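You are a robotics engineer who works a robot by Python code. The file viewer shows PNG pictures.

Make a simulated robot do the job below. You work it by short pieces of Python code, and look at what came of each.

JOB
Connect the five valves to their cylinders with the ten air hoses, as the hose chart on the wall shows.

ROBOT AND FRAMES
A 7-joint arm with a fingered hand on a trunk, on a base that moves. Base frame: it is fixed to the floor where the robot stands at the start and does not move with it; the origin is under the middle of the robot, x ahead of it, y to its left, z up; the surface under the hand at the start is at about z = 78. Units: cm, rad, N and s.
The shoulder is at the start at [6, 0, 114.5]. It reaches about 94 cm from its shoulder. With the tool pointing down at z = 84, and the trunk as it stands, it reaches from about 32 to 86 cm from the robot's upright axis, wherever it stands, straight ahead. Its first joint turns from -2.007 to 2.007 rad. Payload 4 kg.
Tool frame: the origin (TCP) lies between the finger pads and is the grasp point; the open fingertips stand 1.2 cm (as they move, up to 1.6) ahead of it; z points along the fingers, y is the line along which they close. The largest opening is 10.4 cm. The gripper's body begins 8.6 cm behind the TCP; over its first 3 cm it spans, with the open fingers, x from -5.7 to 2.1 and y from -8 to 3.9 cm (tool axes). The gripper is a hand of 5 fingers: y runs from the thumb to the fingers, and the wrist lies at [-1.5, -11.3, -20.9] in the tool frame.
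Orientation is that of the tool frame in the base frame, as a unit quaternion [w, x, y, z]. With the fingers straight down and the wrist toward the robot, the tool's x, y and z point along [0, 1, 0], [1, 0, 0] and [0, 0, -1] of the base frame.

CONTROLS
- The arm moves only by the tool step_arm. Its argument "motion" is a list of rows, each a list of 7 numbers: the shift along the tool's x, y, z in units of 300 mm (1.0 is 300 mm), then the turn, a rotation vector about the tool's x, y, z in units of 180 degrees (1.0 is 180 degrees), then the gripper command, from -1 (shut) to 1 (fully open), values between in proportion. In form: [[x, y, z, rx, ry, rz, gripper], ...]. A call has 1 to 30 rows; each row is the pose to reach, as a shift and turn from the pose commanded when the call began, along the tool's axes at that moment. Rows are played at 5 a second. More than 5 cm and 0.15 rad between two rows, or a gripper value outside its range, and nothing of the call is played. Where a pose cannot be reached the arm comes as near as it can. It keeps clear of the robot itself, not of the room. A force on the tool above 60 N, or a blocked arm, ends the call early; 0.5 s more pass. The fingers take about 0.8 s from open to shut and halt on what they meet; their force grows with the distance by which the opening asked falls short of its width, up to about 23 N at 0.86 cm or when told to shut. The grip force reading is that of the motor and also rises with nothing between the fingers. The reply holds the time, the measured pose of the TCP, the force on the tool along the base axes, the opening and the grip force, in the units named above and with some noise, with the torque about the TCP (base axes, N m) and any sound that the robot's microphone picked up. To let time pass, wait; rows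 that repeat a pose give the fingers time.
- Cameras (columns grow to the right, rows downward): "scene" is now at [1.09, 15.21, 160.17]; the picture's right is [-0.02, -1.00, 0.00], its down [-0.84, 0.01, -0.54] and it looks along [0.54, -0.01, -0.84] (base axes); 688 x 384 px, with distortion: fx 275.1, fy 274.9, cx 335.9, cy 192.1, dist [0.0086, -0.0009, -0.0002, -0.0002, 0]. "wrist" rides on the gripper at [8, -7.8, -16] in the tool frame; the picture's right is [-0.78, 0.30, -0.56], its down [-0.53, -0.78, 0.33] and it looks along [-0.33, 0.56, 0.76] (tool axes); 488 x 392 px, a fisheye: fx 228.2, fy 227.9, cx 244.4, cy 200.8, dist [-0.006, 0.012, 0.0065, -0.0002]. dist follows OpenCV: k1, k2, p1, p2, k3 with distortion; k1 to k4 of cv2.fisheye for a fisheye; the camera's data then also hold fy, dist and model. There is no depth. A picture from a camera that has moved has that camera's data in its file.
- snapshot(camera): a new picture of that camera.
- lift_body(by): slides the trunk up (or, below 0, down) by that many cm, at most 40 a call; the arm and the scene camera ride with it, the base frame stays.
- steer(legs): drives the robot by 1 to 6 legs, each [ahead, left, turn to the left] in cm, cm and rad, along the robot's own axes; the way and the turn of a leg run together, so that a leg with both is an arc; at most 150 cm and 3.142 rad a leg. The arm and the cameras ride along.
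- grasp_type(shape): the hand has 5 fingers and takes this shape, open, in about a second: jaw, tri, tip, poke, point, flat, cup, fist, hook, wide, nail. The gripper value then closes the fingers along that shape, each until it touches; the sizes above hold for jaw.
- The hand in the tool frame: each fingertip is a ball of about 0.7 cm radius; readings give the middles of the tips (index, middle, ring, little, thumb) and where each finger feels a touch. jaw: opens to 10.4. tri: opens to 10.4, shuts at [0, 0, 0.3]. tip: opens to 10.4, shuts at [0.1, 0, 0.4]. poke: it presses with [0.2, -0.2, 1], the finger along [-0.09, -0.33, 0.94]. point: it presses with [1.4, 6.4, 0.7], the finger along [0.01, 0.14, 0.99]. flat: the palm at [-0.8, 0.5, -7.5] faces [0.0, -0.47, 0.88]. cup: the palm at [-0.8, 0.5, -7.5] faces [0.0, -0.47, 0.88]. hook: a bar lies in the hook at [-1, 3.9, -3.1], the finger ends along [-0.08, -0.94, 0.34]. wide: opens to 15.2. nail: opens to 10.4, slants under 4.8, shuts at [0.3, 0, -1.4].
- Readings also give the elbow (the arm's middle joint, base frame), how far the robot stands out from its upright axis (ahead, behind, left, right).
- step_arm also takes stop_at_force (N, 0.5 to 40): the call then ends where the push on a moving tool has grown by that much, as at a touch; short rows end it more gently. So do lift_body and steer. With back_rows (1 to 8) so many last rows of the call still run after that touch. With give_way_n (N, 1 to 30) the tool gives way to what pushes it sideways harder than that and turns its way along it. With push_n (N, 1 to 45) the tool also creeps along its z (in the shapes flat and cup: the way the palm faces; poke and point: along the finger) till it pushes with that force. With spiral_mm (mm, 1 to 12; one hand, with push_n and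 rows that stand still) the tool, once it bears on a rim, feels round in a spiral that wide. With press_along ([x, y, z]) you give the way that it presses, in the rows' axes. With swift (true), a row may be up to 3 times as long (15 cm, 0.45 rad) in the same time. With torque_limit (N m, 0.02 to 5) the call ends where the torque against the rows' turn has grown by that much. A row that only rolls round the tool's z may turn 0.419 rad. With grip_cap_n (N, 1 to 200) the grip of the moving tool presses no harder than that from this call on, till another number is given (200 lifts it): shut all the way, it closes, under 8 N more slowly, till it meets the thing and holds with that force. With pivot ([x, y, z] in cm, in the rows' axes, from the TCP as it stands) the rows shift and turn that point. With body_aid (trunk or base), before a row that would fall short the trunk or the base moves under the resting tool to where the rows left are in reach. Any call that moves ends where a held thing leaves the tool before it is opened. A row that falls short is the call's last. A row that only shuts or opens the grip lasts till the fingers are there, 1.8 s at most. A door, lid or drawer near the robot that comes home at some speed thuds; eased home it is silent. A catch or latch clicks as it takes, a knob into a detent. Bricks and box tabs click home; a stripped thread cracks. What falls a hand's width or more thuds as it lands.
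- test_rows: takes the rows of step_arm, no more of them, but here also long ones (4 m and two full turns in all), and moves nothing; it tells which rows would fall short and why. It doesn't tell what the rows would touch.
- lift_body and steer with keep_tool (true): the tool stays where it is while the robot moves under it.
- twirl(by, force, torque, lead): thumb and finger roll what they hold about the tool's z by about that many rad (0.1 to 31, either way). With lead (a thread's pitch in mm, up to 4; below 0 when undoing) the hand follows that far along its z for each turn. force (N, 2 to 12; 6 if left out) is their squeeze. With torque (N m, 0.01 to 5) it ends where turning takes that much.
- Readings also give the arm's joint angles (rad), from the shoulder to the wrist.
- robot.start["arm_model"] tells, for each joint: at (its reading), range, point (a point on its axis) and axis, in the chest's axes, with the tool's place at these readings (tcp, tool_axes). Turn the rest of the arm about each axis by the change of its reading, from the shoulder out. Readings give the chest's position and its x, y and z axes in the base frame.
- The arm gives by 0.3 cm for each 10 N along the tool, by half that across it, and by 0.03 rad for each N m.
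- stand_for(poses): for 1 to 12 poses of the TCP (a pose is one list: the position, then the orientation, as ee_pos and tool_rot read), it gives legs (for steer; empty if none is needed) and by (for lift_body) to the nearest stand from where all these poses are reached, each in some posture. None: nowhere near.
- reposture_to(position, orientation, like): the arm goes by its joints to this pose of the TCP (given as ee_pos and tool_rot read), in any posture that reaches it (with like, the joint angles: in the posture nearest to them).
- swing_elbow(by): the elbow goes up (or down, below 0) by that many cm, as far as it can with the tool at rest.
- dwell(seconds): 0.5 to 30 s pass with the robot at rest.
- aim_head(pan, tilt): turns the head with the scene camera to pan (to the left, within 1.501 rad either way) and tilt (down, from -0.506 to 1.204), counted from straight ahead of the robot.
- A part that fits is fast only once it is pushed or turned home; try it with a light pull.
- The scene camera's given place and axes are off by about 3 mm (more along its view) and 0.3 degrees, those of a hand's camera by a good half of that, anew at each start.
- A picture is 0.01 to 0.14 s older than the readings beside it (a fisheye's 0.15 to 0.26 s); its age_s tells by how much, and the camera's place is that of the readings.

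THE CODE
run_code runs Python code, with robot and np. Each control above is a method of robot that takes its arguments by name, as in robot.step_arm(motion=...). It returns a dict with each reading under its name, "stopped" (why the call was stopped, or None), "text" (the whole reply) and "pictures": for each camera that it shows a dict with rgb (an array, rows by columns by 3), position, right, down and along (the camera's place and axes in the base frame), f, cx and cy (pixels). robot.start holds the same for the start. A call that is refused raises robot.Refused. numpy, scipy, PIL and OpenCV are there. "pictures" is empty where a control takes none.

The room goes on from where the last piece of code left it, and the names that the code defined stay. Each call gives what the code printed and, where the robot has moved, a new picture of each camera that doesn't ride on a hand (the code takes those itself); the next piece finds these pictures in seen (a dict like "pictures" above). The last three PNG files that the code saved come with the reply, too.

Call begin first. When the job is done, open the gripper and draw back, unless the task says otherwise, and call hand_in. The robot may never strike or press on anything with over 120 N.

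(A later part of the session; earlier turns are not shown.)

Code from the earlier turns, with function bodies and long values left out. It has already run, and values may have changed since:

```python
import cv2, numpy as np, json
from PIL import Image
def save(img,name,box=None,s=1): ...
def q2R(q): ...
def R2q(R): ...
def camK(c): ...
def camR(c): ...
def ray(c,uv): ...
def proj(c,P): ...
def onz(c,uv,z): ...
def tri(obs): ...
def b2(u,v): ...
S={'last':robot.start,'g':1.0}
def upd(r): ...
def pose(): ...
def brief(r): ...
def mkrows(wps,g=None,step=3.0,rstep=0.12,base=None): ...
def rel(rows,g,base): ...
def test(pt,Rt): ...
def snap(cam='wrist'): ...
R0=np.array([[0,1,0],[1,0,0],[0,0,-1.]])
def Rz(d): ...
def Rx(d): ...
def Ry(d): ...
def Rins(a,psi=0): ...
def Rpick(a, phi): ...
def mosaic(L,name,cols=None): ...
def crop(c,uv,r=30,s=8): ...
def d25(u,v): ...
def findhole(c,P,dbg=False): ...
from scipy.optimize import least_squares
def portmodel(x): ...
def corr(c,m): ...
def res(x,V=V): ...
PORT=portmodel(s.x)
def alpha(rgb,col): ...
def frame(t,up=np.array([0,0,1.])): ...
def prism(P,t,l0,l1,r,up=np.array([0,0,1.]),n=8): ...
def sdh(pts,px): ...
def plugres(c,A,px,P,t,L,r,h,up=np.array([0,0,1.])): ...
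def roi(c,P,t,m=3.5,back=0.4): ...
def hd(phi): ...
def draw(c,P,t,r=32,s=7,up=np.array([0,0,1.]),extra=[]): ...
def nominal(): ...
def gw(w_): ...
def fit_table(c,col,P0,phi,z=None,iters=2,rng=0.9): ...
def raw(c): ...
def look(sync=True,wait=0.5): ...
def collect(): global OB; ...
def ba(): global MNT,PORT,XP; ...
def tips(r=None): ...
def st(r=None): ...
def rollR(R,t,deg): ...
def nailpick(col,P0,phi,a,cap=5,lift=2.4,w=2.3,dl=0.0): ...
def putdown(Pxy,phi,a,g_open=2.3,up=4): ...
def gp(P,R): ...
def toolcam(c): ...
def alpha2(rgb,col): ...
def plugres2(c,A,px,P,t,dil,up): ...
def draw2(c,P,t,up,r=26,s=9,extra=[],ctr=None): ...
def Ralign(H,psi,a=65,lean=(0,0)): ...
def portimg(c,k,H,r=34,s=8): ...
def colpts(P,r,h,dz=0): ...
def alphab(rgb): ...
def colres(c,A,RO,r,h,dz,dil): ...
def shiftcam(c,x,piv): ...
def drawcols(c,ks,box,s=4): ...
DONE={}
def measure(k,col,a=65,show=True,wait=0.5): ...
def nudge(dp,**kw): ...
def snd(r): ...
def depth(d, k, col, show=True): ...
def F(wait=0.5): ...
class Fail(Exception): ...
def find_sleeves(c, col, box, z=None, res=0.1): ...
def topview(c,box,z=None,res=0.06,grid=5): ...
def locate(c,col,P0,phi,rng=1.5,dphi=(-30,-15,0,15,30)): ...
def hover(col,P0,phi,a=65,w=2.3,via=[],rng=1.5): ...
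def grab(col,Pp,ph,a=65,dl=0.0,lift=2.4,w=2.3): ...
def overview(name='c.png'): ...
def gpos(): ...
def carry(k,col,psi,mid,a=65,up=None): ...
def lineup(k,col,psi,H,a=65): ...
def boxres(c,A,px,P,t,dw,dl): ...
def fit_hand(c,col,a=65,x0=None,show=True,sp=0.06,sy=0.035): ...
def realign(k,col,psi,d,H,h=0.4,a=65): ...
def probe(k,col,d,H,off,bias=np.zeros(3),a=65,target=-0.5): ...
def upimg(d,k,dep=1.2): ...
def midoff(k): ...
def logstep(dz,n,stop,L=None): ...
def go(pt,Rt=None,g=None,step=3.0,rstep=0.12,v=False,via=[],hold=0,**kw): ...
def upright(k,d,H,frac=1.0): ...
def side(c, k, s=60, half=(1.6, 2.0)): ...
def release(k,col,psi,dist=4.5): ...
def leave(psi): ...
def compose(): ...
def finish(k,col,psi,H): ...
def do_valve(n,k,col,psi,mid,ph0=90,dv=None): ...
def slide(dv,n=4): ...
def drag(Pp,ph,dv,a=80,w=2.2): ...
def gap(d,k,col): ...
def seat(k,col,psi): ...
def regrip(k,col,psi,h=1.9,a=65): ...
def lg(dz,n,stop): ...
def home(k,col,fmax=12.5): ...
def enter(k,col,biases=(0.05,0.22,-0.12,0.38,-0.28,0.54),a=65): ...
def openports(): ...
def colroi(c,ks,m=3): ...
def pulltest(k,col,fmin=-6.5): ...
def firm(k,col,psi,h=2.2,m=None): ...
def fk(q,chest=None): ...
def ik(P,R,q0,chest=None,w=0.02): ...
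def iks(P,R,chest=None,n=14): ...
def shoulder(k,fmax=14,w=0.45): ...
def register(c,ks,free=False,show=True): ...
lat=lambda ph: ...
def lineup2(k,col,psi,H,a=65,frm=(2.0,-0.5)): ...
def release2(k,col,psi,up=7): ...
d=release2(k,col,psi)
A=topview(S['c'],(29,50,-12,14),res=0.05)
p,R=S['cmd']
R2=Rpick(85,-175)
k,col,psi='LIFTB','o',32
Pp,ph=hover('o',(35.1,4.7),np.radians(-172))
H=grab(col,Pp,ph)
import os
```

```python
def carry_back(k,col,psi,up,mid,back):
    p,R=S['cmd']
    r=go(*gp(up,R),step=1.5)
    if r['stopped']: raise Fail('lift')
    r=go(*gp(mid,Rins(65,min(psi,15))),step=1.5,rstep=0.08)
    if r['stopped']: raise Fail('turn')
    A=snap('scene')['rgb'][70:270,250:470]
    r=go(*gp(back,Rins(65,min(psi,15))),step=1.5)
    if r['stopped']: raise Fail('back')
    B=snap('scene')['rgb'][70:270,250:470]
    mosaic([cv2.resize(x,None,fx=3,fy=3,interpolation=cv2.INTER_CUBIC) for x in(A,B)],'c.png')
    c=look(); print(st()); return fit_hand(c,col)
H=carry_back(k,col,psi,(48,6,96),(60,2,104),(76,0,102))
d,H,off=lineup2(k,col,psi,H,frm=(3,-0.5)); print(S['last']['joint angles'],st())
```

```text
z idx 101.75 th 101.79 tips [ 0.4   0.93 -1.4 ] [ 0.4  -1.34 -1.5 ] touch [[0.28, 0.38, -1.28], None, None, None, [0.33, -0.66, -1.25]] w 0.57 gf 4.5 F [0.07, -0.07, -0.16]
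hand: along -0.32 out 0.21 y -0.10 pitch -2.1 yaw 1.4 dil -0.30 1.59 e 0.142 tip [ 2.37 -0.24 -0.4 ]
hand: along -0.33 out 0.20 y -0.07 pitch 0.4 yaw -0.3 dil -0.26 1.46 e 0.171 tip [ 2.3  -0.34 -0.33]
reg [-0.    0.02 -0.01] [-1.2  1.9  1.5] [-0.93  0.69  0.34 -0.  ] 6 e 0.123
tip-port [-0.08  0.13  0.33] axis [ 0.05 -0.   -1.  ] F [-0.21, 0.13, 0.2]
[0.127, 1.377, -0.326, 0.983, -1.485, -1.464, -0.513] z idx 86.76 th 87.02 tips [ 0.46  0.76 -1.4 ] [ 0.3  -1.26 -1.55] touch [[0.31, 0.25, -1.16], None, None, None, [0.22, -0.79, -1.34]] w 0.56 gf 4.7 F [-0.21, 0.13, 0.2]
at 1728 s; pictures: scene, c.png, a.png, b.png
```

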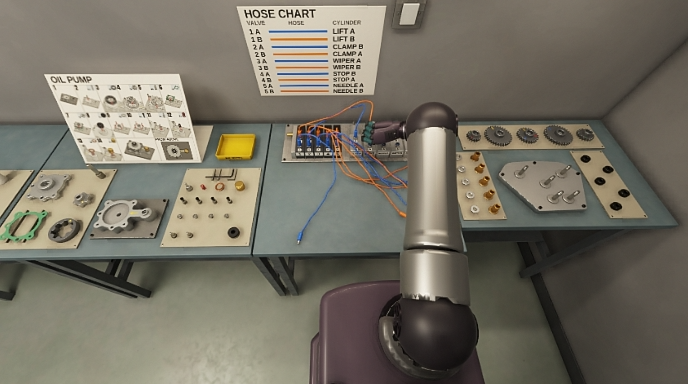

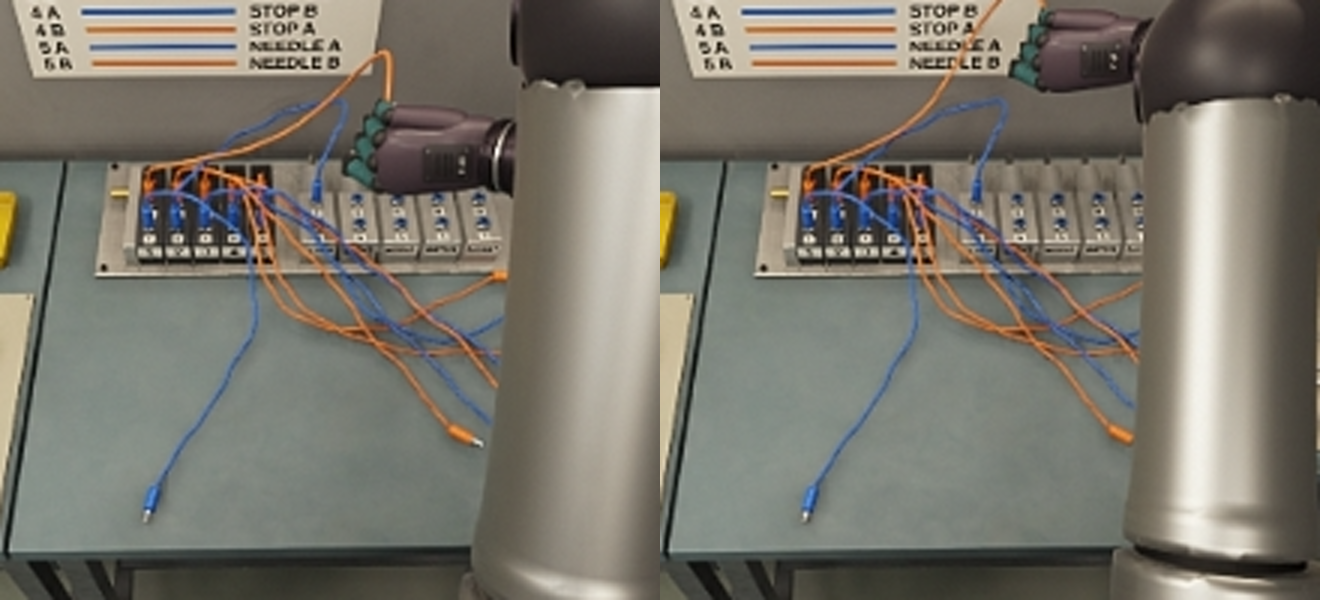

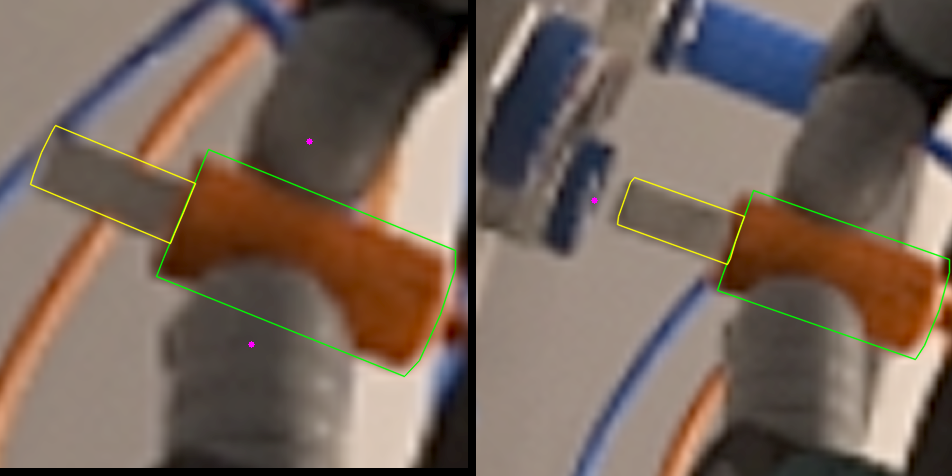

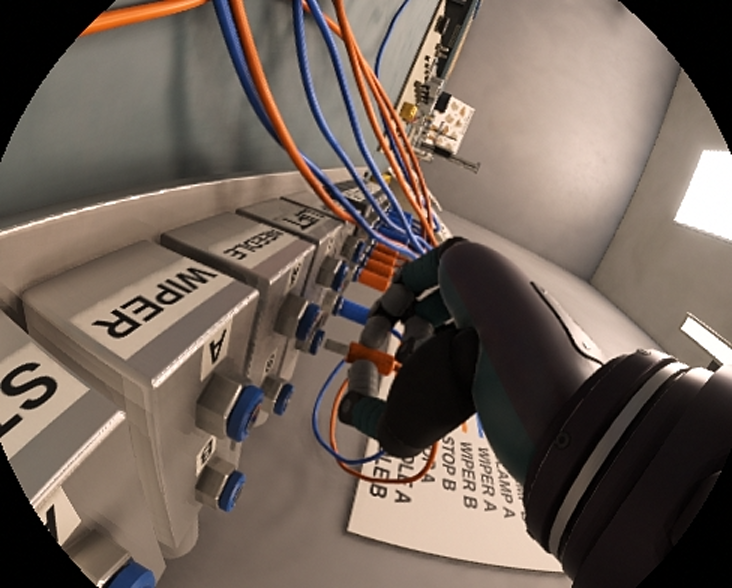

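```python
def fin2(k,col,psi,d,H):
    d,H,off=realign(k,col,psi,d,H)
    d,H,off=enter(k,col); seat(k,col,psi); d=release2(k,col,psi)
fin2(k,col,psi,d,H)
go(*gp((60,-12,98),Rins(55,20))); go(*gp((56,-12,92),Rpick(80,-100)),v=True)
c=look(); Image.fromarray(topview(c,(36,72,-28,6),res=0.04)).save('b.png'); print(S['last']['joint angles'])
```

```text
hand: along -0.31 out 0.21 y -0.08 pitch -0.0 yaw -0.1 dil -0.17 1.20 e 0.141 tip [ 2.32 -0.33 -0.34]
reg [-0.03  0.18  0.03] [-1.1  0.4  5.7] [-1.06  0.69  0.34 -0.  ] 8 e 0.15
tip-port [-0.04 -0.05  0.47] axis [-0.01 -0.   -1.  ] F [-0.48, -0.07, -0.39]
bias 0.05 > 0.09/-0.1 > 0.08/0.0 -0.01/-0.1 -0.06/0.8 -0.17/1.5 -0.27/2.7 -0.31/3.7 -0.48/3.0 off [-0.01  0.02 -0.48] F [-0.19  0.45  3.  ] along -0.50 y -0.01 pitch -0.1 yaw 0.0 e 0.17 w 0.53
open: gap 0.53 mid [-0.11  0.18  1.94]
push 1.1 4.6 7.7 10.0 12.3 9.0* 11.3* 15.9* 18.0* [-0.53  0.75 18.03] mid [-0.21 -0.03  1.11] gap 0.02 ['heard: snap']
pull 13.2 8.8 4.7 4.9/0.02 2.7/0.02 3.0/0.02 0.3/0.02 0.3/0.02 -0.4/0.02 -2.2/0.02 -3.9/0.17 mid [-0.1  -0.13  1.69] []
home 0.4 2.4 7.4 8.7 10.6 12.4 14.2 gap 0.02 mid [-0.12 -0.09  1.  ]
final gap 0.02
t=1804 pos=[ 55.94 -11.88  90.87] F=[ 0.6 -0.5  0.5] w=1.91 gf=0.0
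[-0.213, 1.285, -0.873, 0.939, -2.588, -1.801, -0.243]
at 1804 s; pictures: scene, a.png, b.png
```

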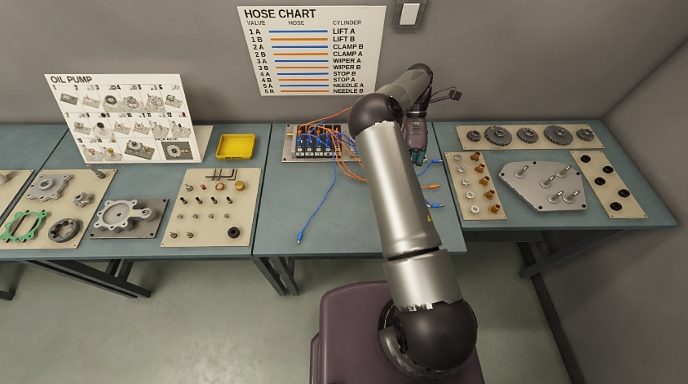

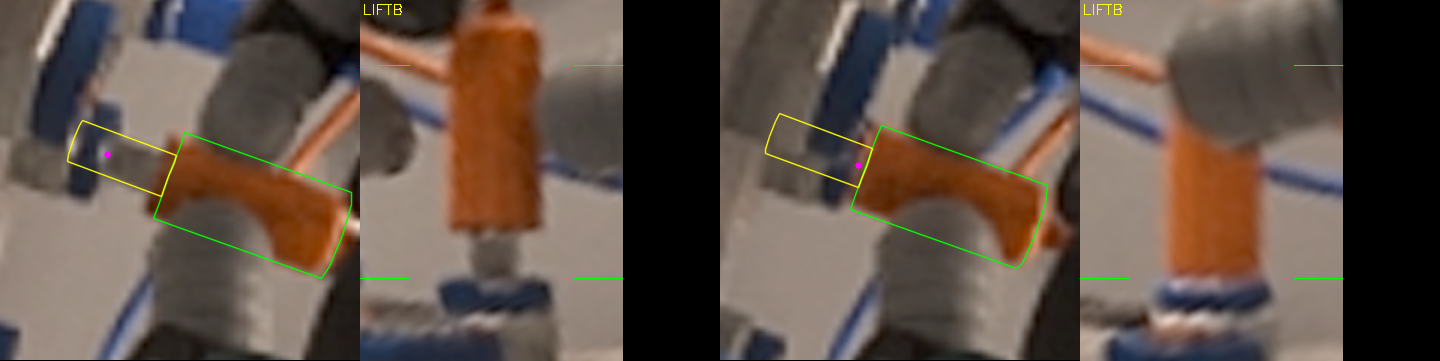

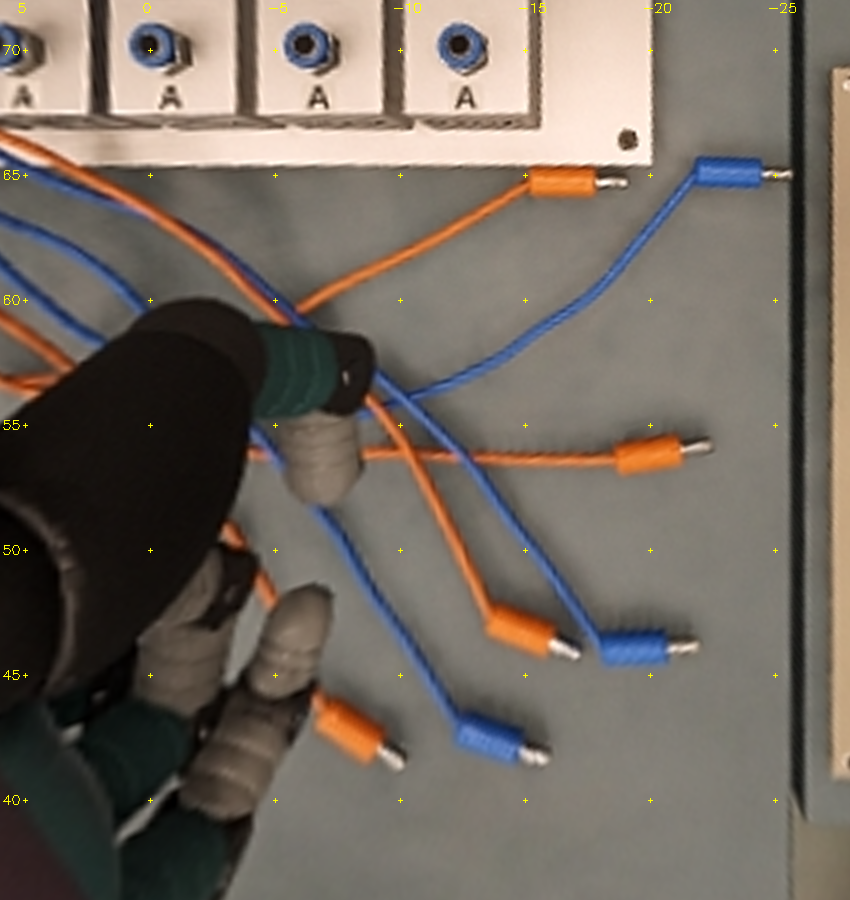

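```python
k,col,psi='NEEDLEB','o',30
Pp,ph=hover('o',(53.8,-20.0),np.radians(-83)); print(S['last']['joint angles'])
H=grab(col,Pp,ph); Image.open('a.png').save('p.png'); os.remove('a.png')
p,R=S['cmd']
r=go(*gp((58,-21,88),R),step=1.2,v=True); print(r['joint angles'])
r=go(*gp((66,-21,98),Rins(65,25)),step=1.2,rstep=0.08,v=True); print(r['joint angles'])
overview('b.png')
r=go(*gp((76,-18,103),Rins(65,15)),step=1.2,v=True); print(r['joint angles'])
overview('c.png')
```

```text
plug [ 53.48 -19.97  78.58] -82.1 e 0.12 sc 1.0
[-0.447, 1.602, -1.169, 1.133, -2.449, -1.482, -0.459]
G at [ 53.54 -19.96  78.82] [None, None, None, None, [-0.23, -2.2, -0.68]]
z idx 80.99 th 81.11 tips [ 0.39  0.8  -1.28] [ 0.2  -1.38 -1.51] touch [[0.43, 0.27, -1.3], None, None, None, [0.18, -0.85, -1.19]] w 0.53 gf 4.7 F [-0.23, 0.07, -0.37]
hand: along -0.16 out 0.19 y 0.01 pitch -0.2 yaw 0.1 dil 0.35 1.65 e 0.104 tip [ 2.39 -0.27 -0.22]
t=1820 pos=[ 58.03 -21.38  86.8 ] F=[-0.1 -0.2 -0.3] w=0.52 gf=4.8
[-0.269, 1.569, -1.234, 0.895, -2.501, -1.593, -0.501]
t=1826 pos=[ 67.26 -20.35  97.8 ] F=[0.3 1.1 0. ] w=0.54 gf=4.1
[0.426, 1.272, -0.557, 0.922, -1.503, -1.803, -0.368]
t=1828 pos=[ 77.07 -17.5  102.72] F=[ 0.5  0.8 -1.1] w=0.54 gf=4.3
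[0.354, 1.271, -0.525, 0.728, -1.396, -1.553, -0.077]
at 1829 s; pictures: scene, p.png, b.png, c.png
```

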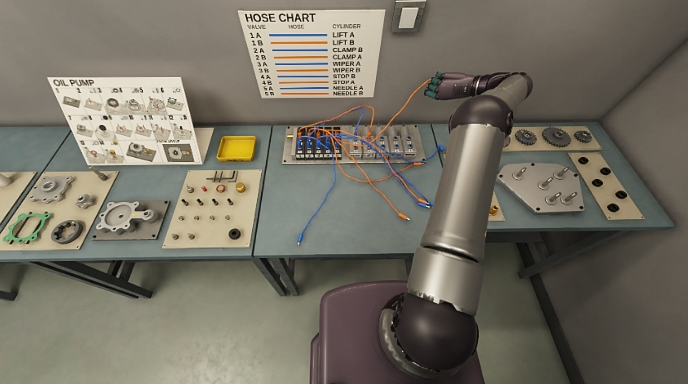

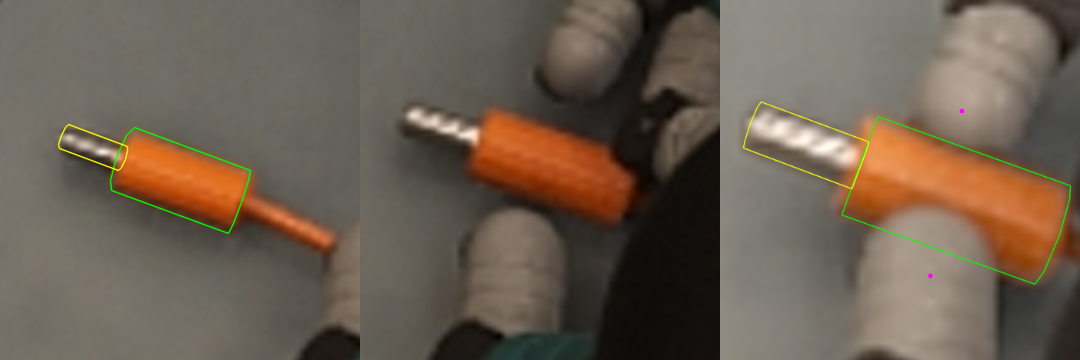

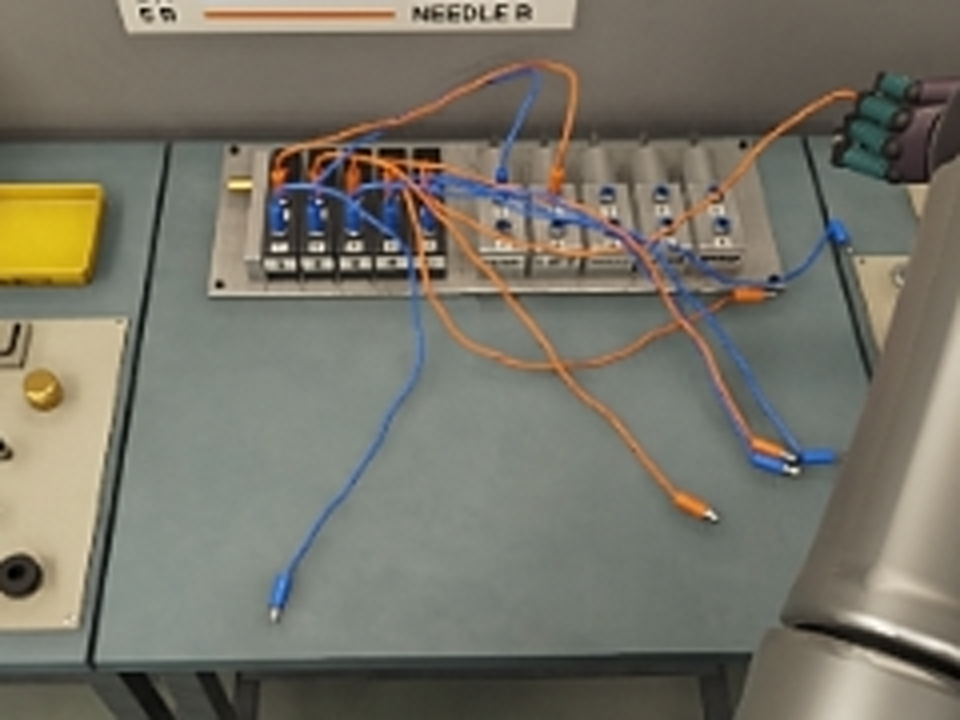

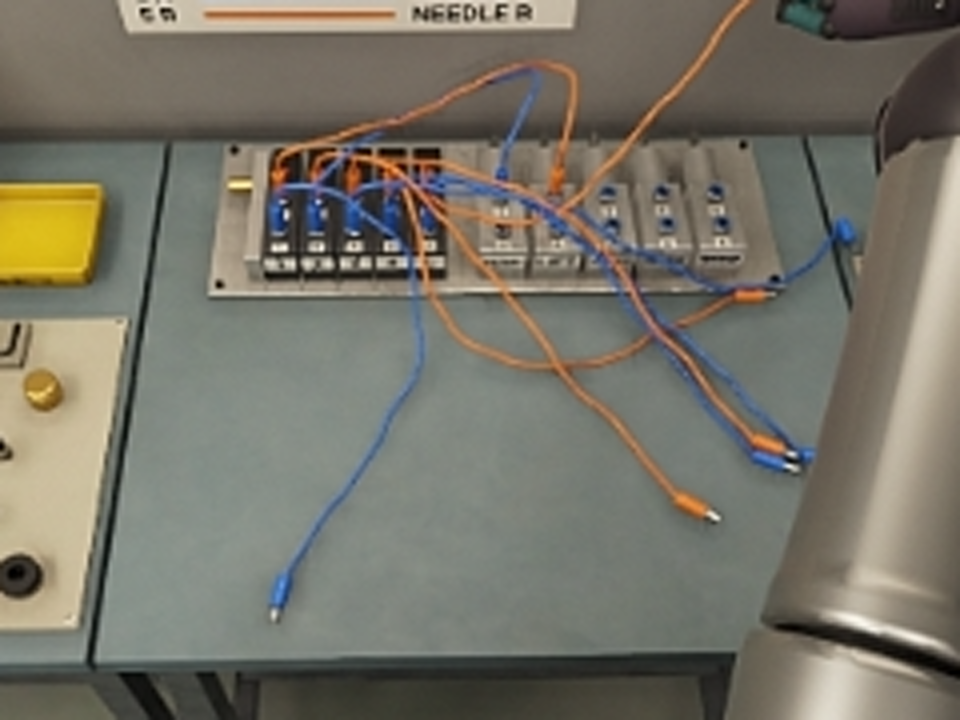

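```python
r=go(*gp((72,-6,112),Rins(65,15)),step=1.2,v=True); print(r['joint angles'])
r=go(*gp((72,2,120),Rins(65,15)),step=1.0,v=True,stop_at_force=2.5); print(r['joint angles'],F(1.5))
save(snap('scene')['rgb'],'c.png',(250,20,470,260),4)
c=look(); save(c['rgb'],'b.png',None,2); print(st())
```

```text
t=1835 pos=[ 73.19  -5.67 111.61] F=[-1.   1.  -0.1] w=0.55 gf=4.5
[0.07, 0.881, -0.562, 1.243, -1.433, -1.47, -0.145]
t=1841 pos=[ 73.19   2.34 119.57] F=[ 0.3 -0.8 -0.2] w=0.58 gf=4.2
[-0.094, 0.712, -0.579, 1.278, -1.482, -1.356, 0.016] [-0.16  0.   -0.27]
z idx 119.83 th 119.92 tips [ 0.36  0.9  -1.33] [ 0.32 -1.31 -1.47] touch [[-0.06, 0.25, -0.84], None, None, None, [0.15, -0.83, -1.0]] w 0.54 gf 4.1 F [-0.02, 0.0, -0.25]
at 1844 s; pictures: scene, c.png, b.png
```

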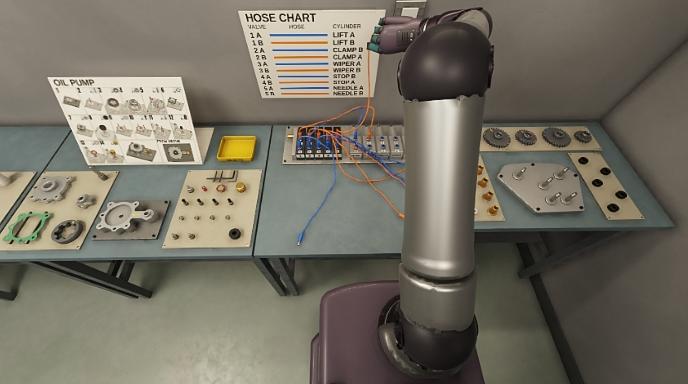

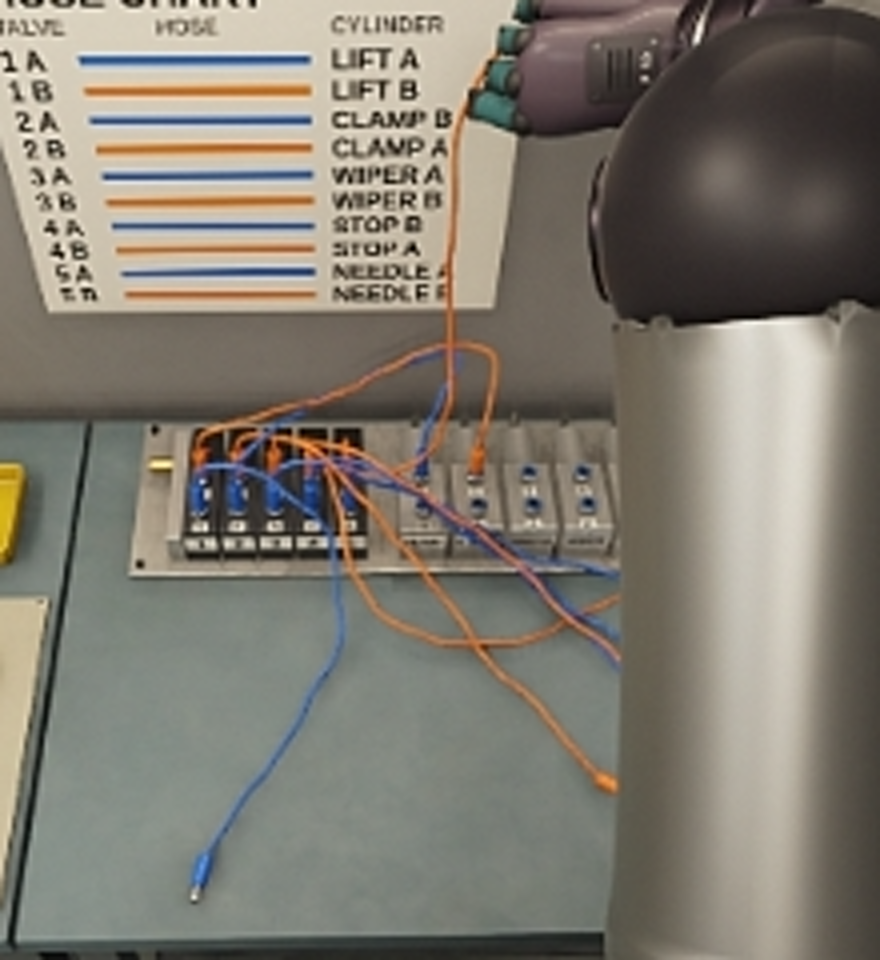

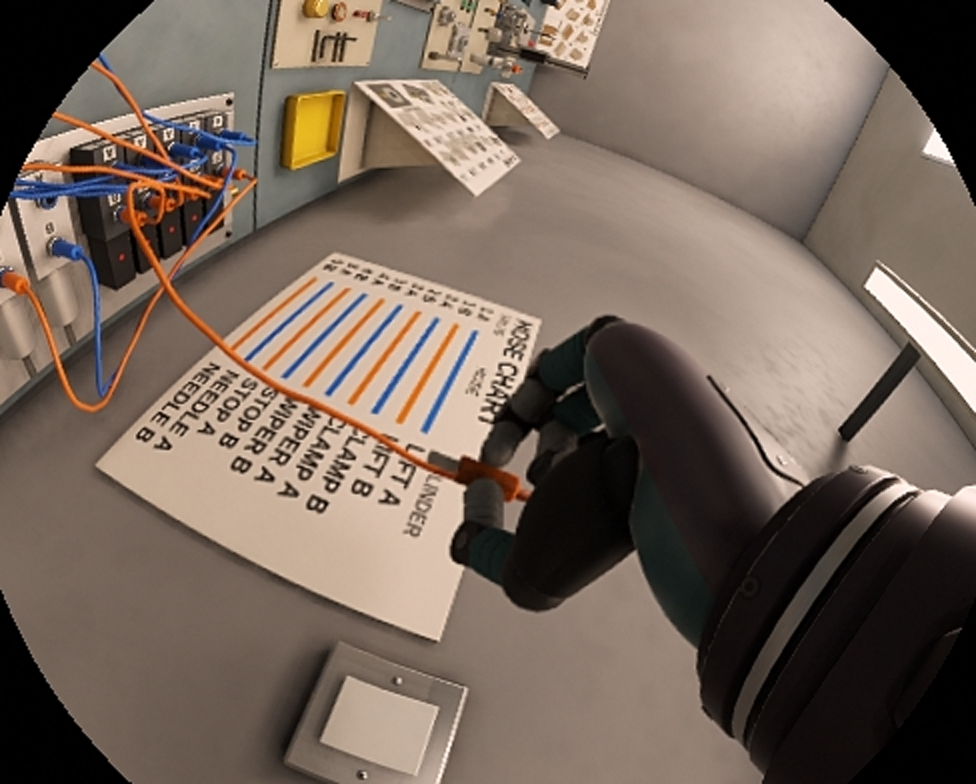

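```python
r=go(*gp((74,0,111),Rins(65,15)),step=1.2); r=go(*gp((78,-5,100),Rins(65,20)),step=1.2); r=go(*gp((77,-6,93),Rins(65,25)),step=1.2,v=True)
c=look(); print(st()); H=fit_hand(c,col); Image.fromarray(H['img']).save('a.png'); save(c['rgb'],'b.png',None,1.5); overview()
```

```text
t=1851 pos=[78.24 -5.4  92.59] F=[-0.3 -0.1  0.8] w=0.54 gf=5.0
z idx 92.81 th 92.91 tips [ 0.36  0.9  -1.33] [ 0.32 -1.31 -1.47] touch [[-0.04, 0.38, -0.99], None, None, None, [0.19, -0.86, -1.0]] w 0.54 gf 4.4 F [-0.09, -0.25, -0.37]
hand: along -0.01 out 0.23 y -0.22 pitch -2.3 yaw 1.6 dil -0.38 0.88 e 0.133 tip [ 2.58 -0.35 -0.22]
at 1851 s; pictures: scene, a.png, b.png, c.png
```

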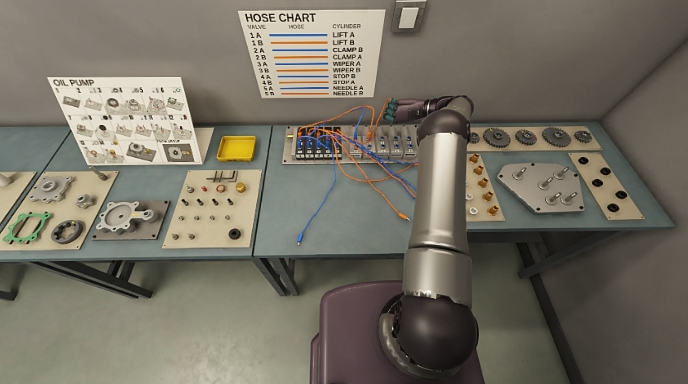

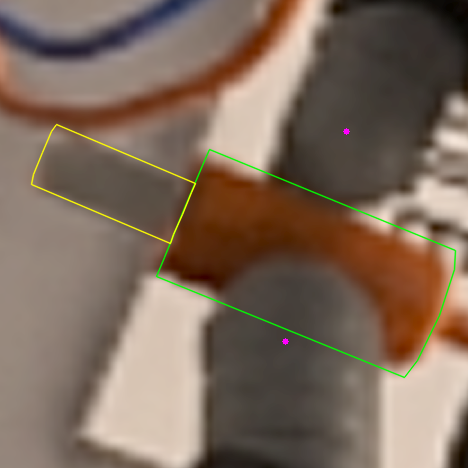

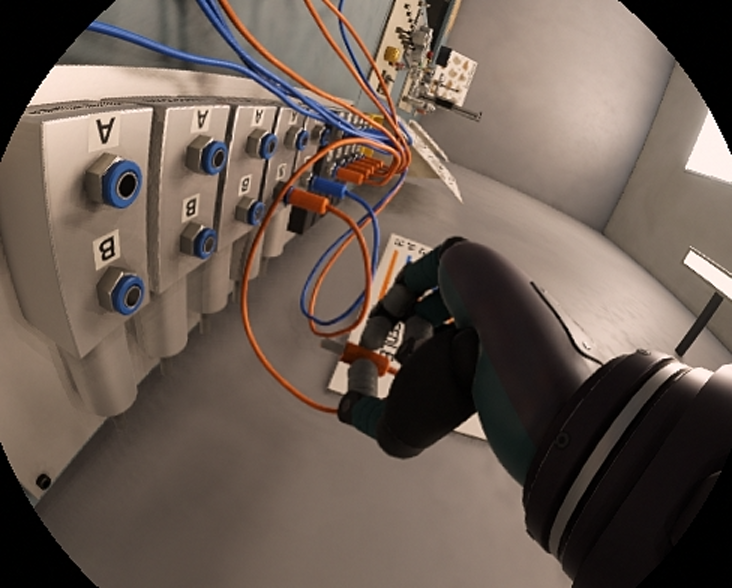

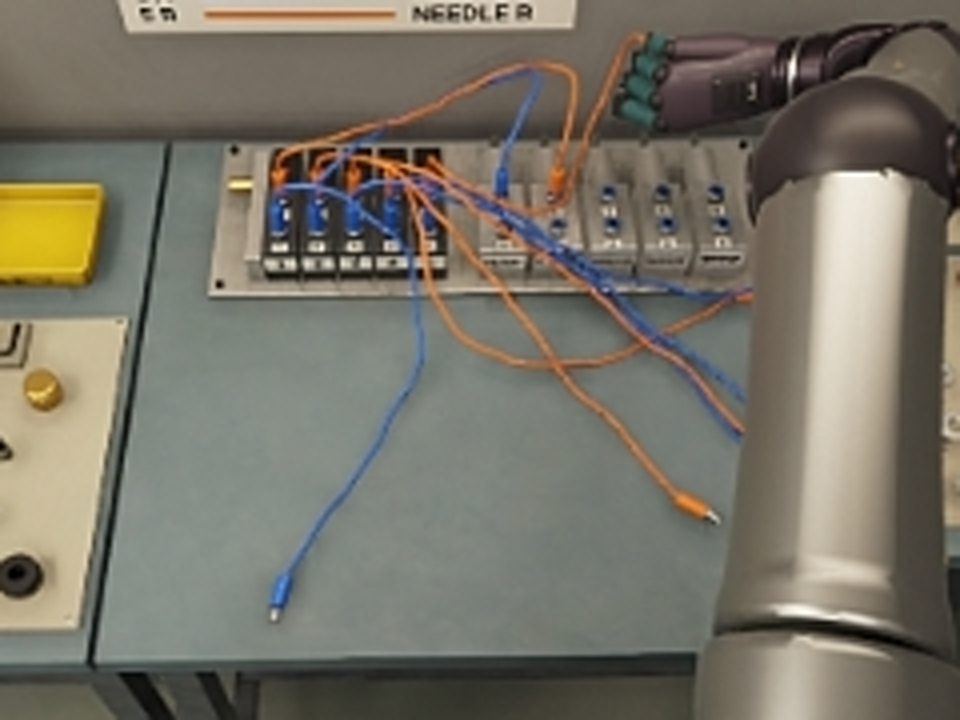

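```python
S['out']=0.2
def fit_hand(c,col,a=65,x0=None,show=True,sp=0.06,sy=0.035):
    ct=toolcam(c); A=alpha2(c['rgb'],col); ti,tt=tips(c['r']); mid=(ti+tt)/2; o0=S['out']
    ar=np.radians(a); t0=np.array([np.sin(ar),0,np.cos(ar)]); n0=np.array([-np.cos(ar),0,np.sin(ar)]); ey=np.array([0,1.,0])
    def pt(x):
        t=t0+x[3]*n0+x[4]*ey; t/=np.linalg.norm(t); return mid+x[0]*t0+x[1]*n0+x[2]*ey,t
    x=np.array([-0.1,o0,0,0,0.,0.0,0.0]) if x0 is None else x0.copy()
    def vis(px):
        d=ray(ct,px); keep=np.ones(len(px),bool)
        for Q,rad in [(tt+k*np.array([0,-0.4,-0.05]),0.9) for k in range(5)]+[(ti,0.72),(ti+[0,0.4,-0.3],0.75)]:
            v=Q-ct['position']; keep&=np.linalg.norm(np.cross(d,v),axis=1)>rad
        return px[keep]
    for it in range(3):
        P,t=pt(x); px=vis(roi(ct,P,t,m=6 if it==0 else 3,back=0.0))
        def f(y):
            y=y-1; P,t=pt(y)
            return np.r_[boxres(ct,A,px,P,t,y[5],y[6])/0.3,(y[1]-o0)/0.06,y[2]/0.1,y[3]/sp,y[4]/sy]
        so=least_squares(f,x+1,diff_step=1e-3); x=so.x-1
    P,t=pt(x); e=float(np.sqrt(np.mean(so.fun[:-4]**2))*0.3)
    H=dict(P=P,t=t,tip=P+t*2.55,x=x,e=e,img=draw2(ct,P,t,n0,extra=[ti,tt]),mid=mid,n0=n0)
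    if show: print(f"hand: along {x[0]:.2f} out {x[1]:.2f} y {x[2]:.2f} pitch {np.degrees(x[3]):.1f} yaw {np.degrees(x[4]):.1f} dil {x[5]:.2f} {x[6]:.2f} e {e:.3f} tip {H['tip']}")
    return H
S['out']=0.5; H=fit_hand(c,col)
d,H,off=lineup2(k,col,psi,H,frm=(2,-1.5)); print(S['last']['joint angles'],st()); overview()
```

```text
hand: along -0.03 out 0.51 y -0.09 pitch -2.3 yaw 1.6 dil -0.26 1.12 e 0.134 tip [ 2.45 -0.22  0.03]
hand: along -0.01 out 0.51 y -0.10 pitch -2.4 yaw 1.8 dil 0.18 1.00 e 0.186 tip [ 2.47 -0.22  0.04]
reg [-0.03  0.12  0.01] [-0.9  2.9  1.3] [-0.79  0.69  0.34 -0.  ] 7 e 0.158
tip-port [-0.03 -0.07  0.31] axis [ 0.01  0.   -1.  ] F [-0.18, 0.0, -0.02]
[0.169, 1.44, -0.45, 0.918, -1.393, -1.559, -0.51] z idx 87.04 th 87.20 tips [ 0.36  0.9  -1.33] [ 0.32 -1.31 -1.47] touch [[0.05, 0.29, -0.88], None, None, None, [0.19, -0.78, -1.1]] w 0.54 gf 4.4 F [-0.18, 0.0, -0.02]
at 1856 s; pictures: scene, a.png, b.png, c.png
```

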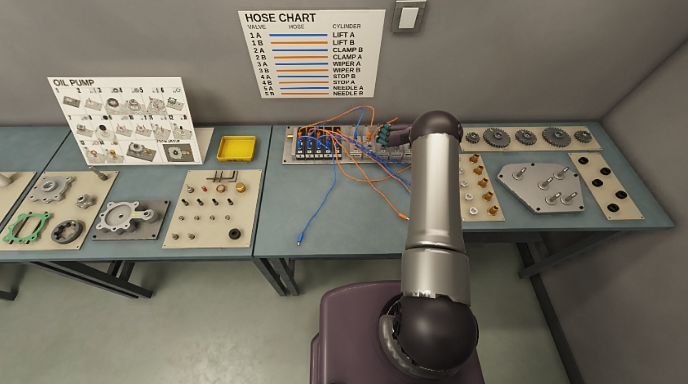

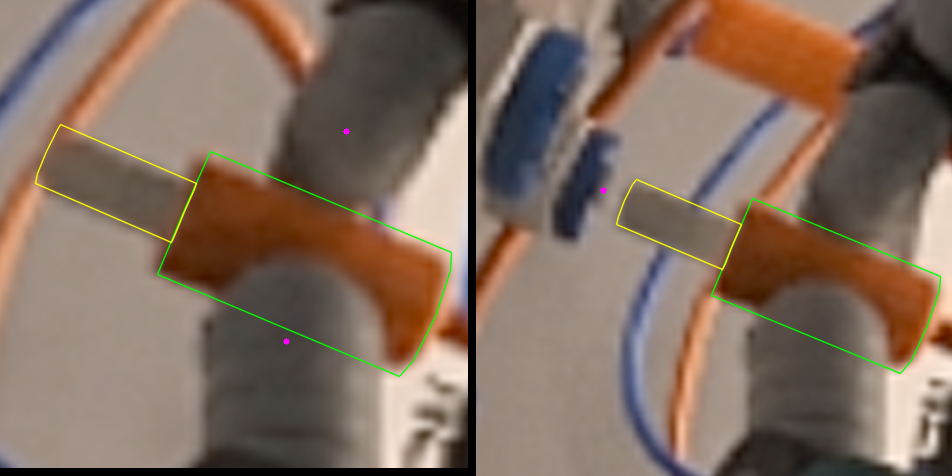

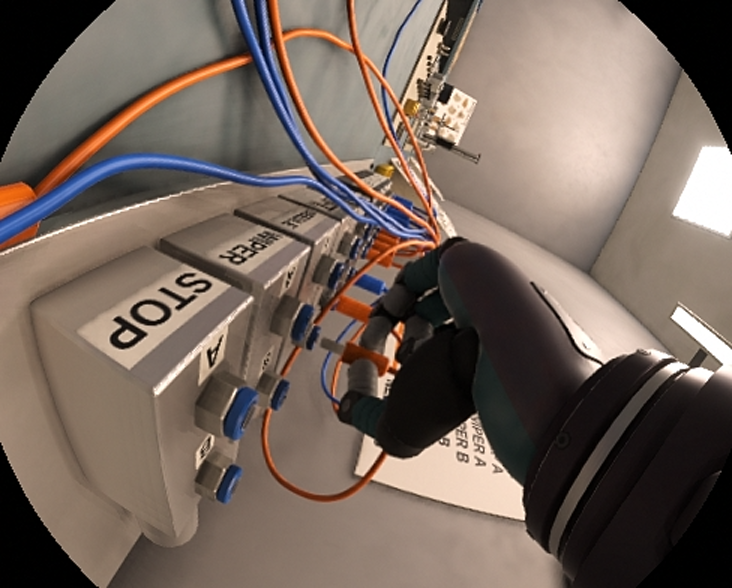

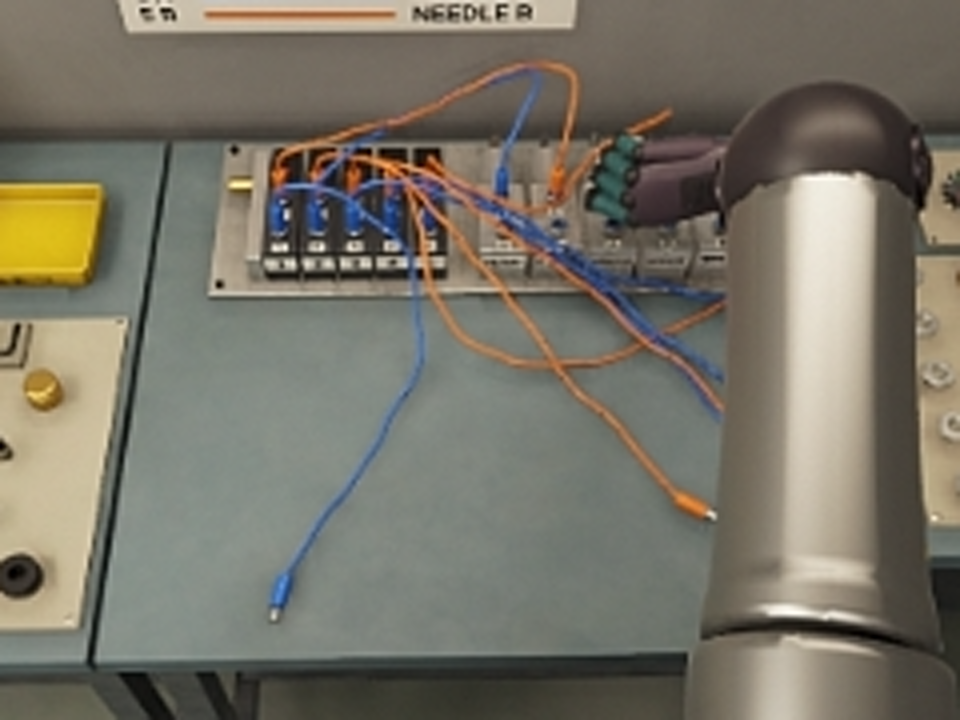

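```python
import io,contextlib
def measure(k,col,a=65,show=True,wait=0.5):
    c=look(sync=False,wait=wait); H=fit_hand(c,col,a,show=show); d=register(c,openports(),show=show)
    if k not in DONE:
        with contextlib.redirect_stdout(io.StringIO()): d2=register(d,[k],show=False)
        if d2 is not d and np.abs(d2['reg'][:3]).max()<0.2:
            if show: print('local',d2['reg'][:3])
            d=d2
    p,R=d['pose']; off=p+R@H['tip']-PORT[k]; t=R@H['t']
    if show: print('tip-port',off,'axis',t, 'F',c['r']['mean force'])
    return d,H,off
d,H,off=measure(k,col); Image.fromarray(portimg(d,k,H,s=7)).save('p.png')
d,H,off=enter(k,col,(0.0,0.17,-0.17,0.34,-0.34)); seat(k,col,psi); d=release2(k,col,psi); S['out']=0.2
go(*gp((60,-14,98),Rins(55,20))); go(*gp((55,-12,92),Rpick(80,-100)),v=True)
c=look(); Image.fromarray(topview(c,(36,76,-30,6),res=0.045)).save('b.png'); print(S['last']['joint angles'])
```

```text
hand: along -0.01 out 0.51 y -0.10 pitch -2.3 yaw 1.7 dil 0.21 1.00 e 0.190 tip [ 2.47 -0.23  0.04]
reg [-0.02  0.13  0.01] [-1.2  2.8  0.7] [-0.79  0.69  0.34 -0.  ] 7 e 0.146
local [-0.    0.01  0.06]
tip-port [-0.01 -0.07  0.39] axis [ 0.01  0.   -1.  ] F [-0.23, -0.17, 0.02]
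bias 0.0 > 0.13/-0.0 0.08/1.1 0.05/1.5 -0.01/2.8 -0.00/3.2 -0.01/1.5 -0.02/1.1 -0.05/1.1 -0.17/0.6 -0.20/0.8 off [-0.13 -0.08 -0.2 ] F [-0.32 -0.86  0.81] along -0.71 y -0.23 pitch -5.1 yaw 4.0 e 0.16 w 0.44
Traceback (most recent call last):
  File "code92", line 14, in <module>
    d,H,off=enter(k,col,(0.0,0.17,-0.17,0.34,-0.34)); seat(k,col,psi); d=release2(k,col,psi); S['out']=0.2
            ~~~~~^^^^^^^^^^^^^^^^^^^^^^^^^^^^^^^^^^^
  File "code58", line 36, in enter
    if z<-0.12: raise Fail('wedged')
                ^^^^^^^^^^^^^^^^^^^^
Fail: wedged
at 1870 s; pictures: scene, p.png, a.png
```

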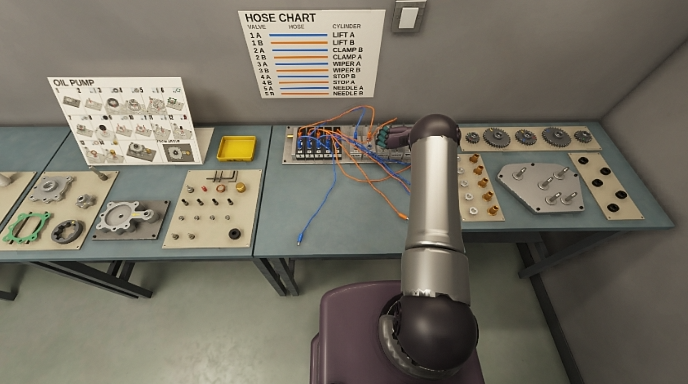

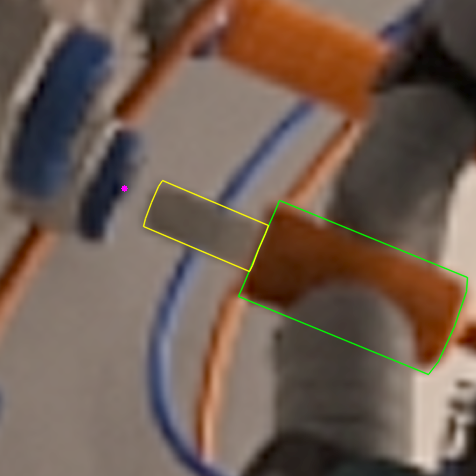

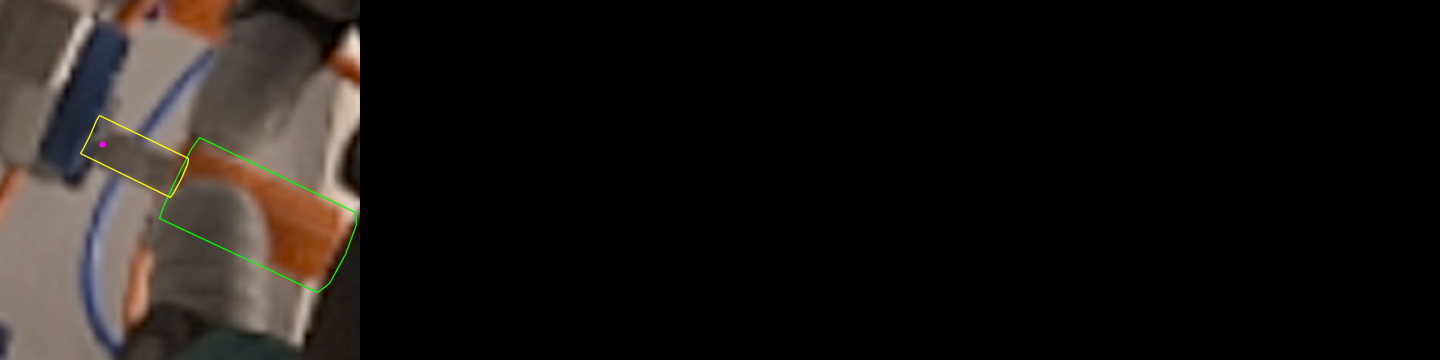

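```python
print(st()); c1=look(sync=False)
r=nudge([0,0,1.5],step=0.4); c2=look(sync=False); print(st())
mosaic([crop(c1,(240,235),40,8),crop(c2,(240,235),40,8)],'a.png')
```

```text
z idx 85.85 th 86.08 tips [ 0.4   0.75 -1.34] [ 0.28 -1.29 -1.49] touch [[0.0, 0.31, -0.81], None, None, None, [0.03, -0.7, -0.78]] w 0.44 gf 4.2 F [-0.32, -0.86, 0.81]
z idx 87.32 th 87.57 tips [ 0.4   0.75 -1.34] [ 0.25 -1.21 -1.46] touch [[0.01, 0.25, -0.77], None, None, None, [-0.07, -0.81, -0.73]] w 0.43 gf 4.8 F [-0.35, -0.2, -0.13]
at 1872 s; pictures: scene, a.png
```

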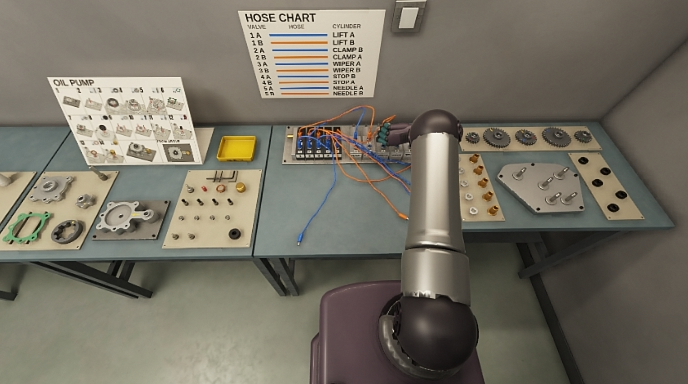

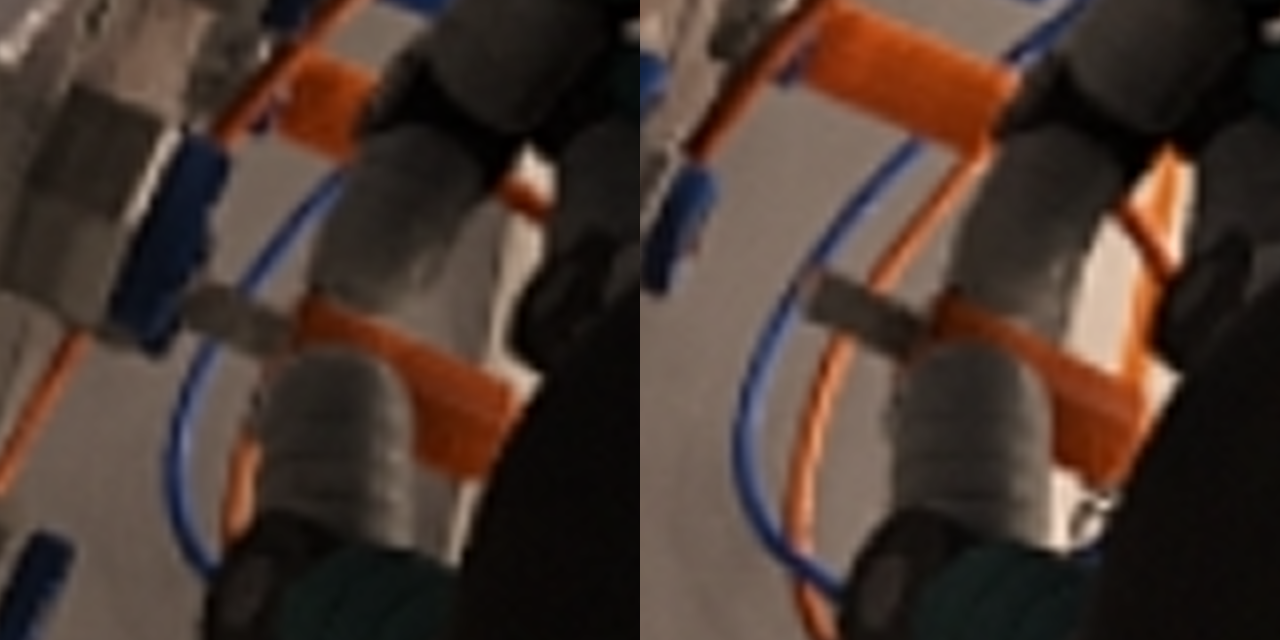

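```python
p,R=S['cmd']
r=go(*gp((70,-7,93),R),step=1.0)
r=go(*gp((57,-17,90),R),step=1.0,v=True)
r=go(*gp((54.5,-19,85),Rpick(70,-100)),step=1.0,rstep=0.06,v=True); c=look(); print(st()); save(c['rgb'],'b.png',None,1.5)
```

```text
t=1874 pos=[71.99 -4.83 90.59] F=[-0.2 -0.7 -0.9] w=0.0 gf=5.8 STOP:stopped in row 7: the held thing left the tool; the commanded pose is now the measured one
t=1878 pos=[ 58.1  -16.33  89.72] F=[-0.5  0.2  0. ] w=0.0 gf=9.8
t=1884 pos=[ 54.49 -19.25  83.61] F=[ 0.2 -0.1 -1. ] w=0.0 gf=9.9
z idx 85.21 th 85.13 tips [ 0.8   0.19 -1.43] [ 0.18 -0.63 -1.57] touch None w 0.0 gf 9.9 F [0.25, 0.2, 0.2]
at 1885 s; pictures: scene, b.png
```

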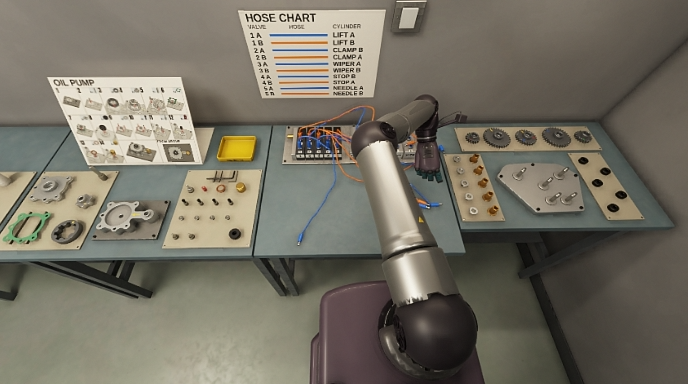

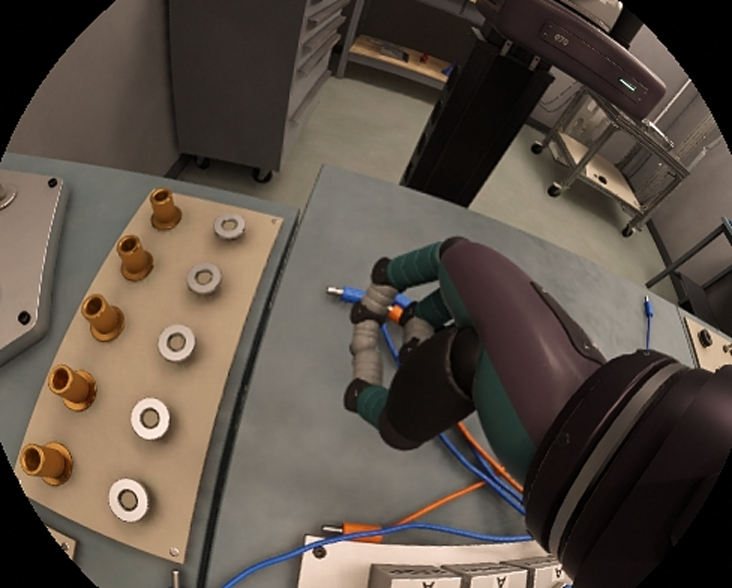

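```python
p,R=S['cmd']; go(p+[0,0,12],R,g=gw(2.3))
go(*gp((62,-14,102),Rins(30,0))); go((74,-20,99),R0,v=True); print(S['last']['joint angles'])
c=look(); cC=c; save(c['rgb'],'b.png',None,2); Image.fromarray(topview(c,(58,87,-30,12),z=81,res=0.04)).save('a.png'); overview()
```

```text
t=1896 pos=[ 74.02 -19.91  98.91] F=[ 0.   0.6 -0.2] w=2.27 gf=0.1
[-0.084, 1.176, -1.037, 1.047, -1.642, -0.941, 2.128]
at 1896 s; pictures: scene, b.png, a.png, c.png
```

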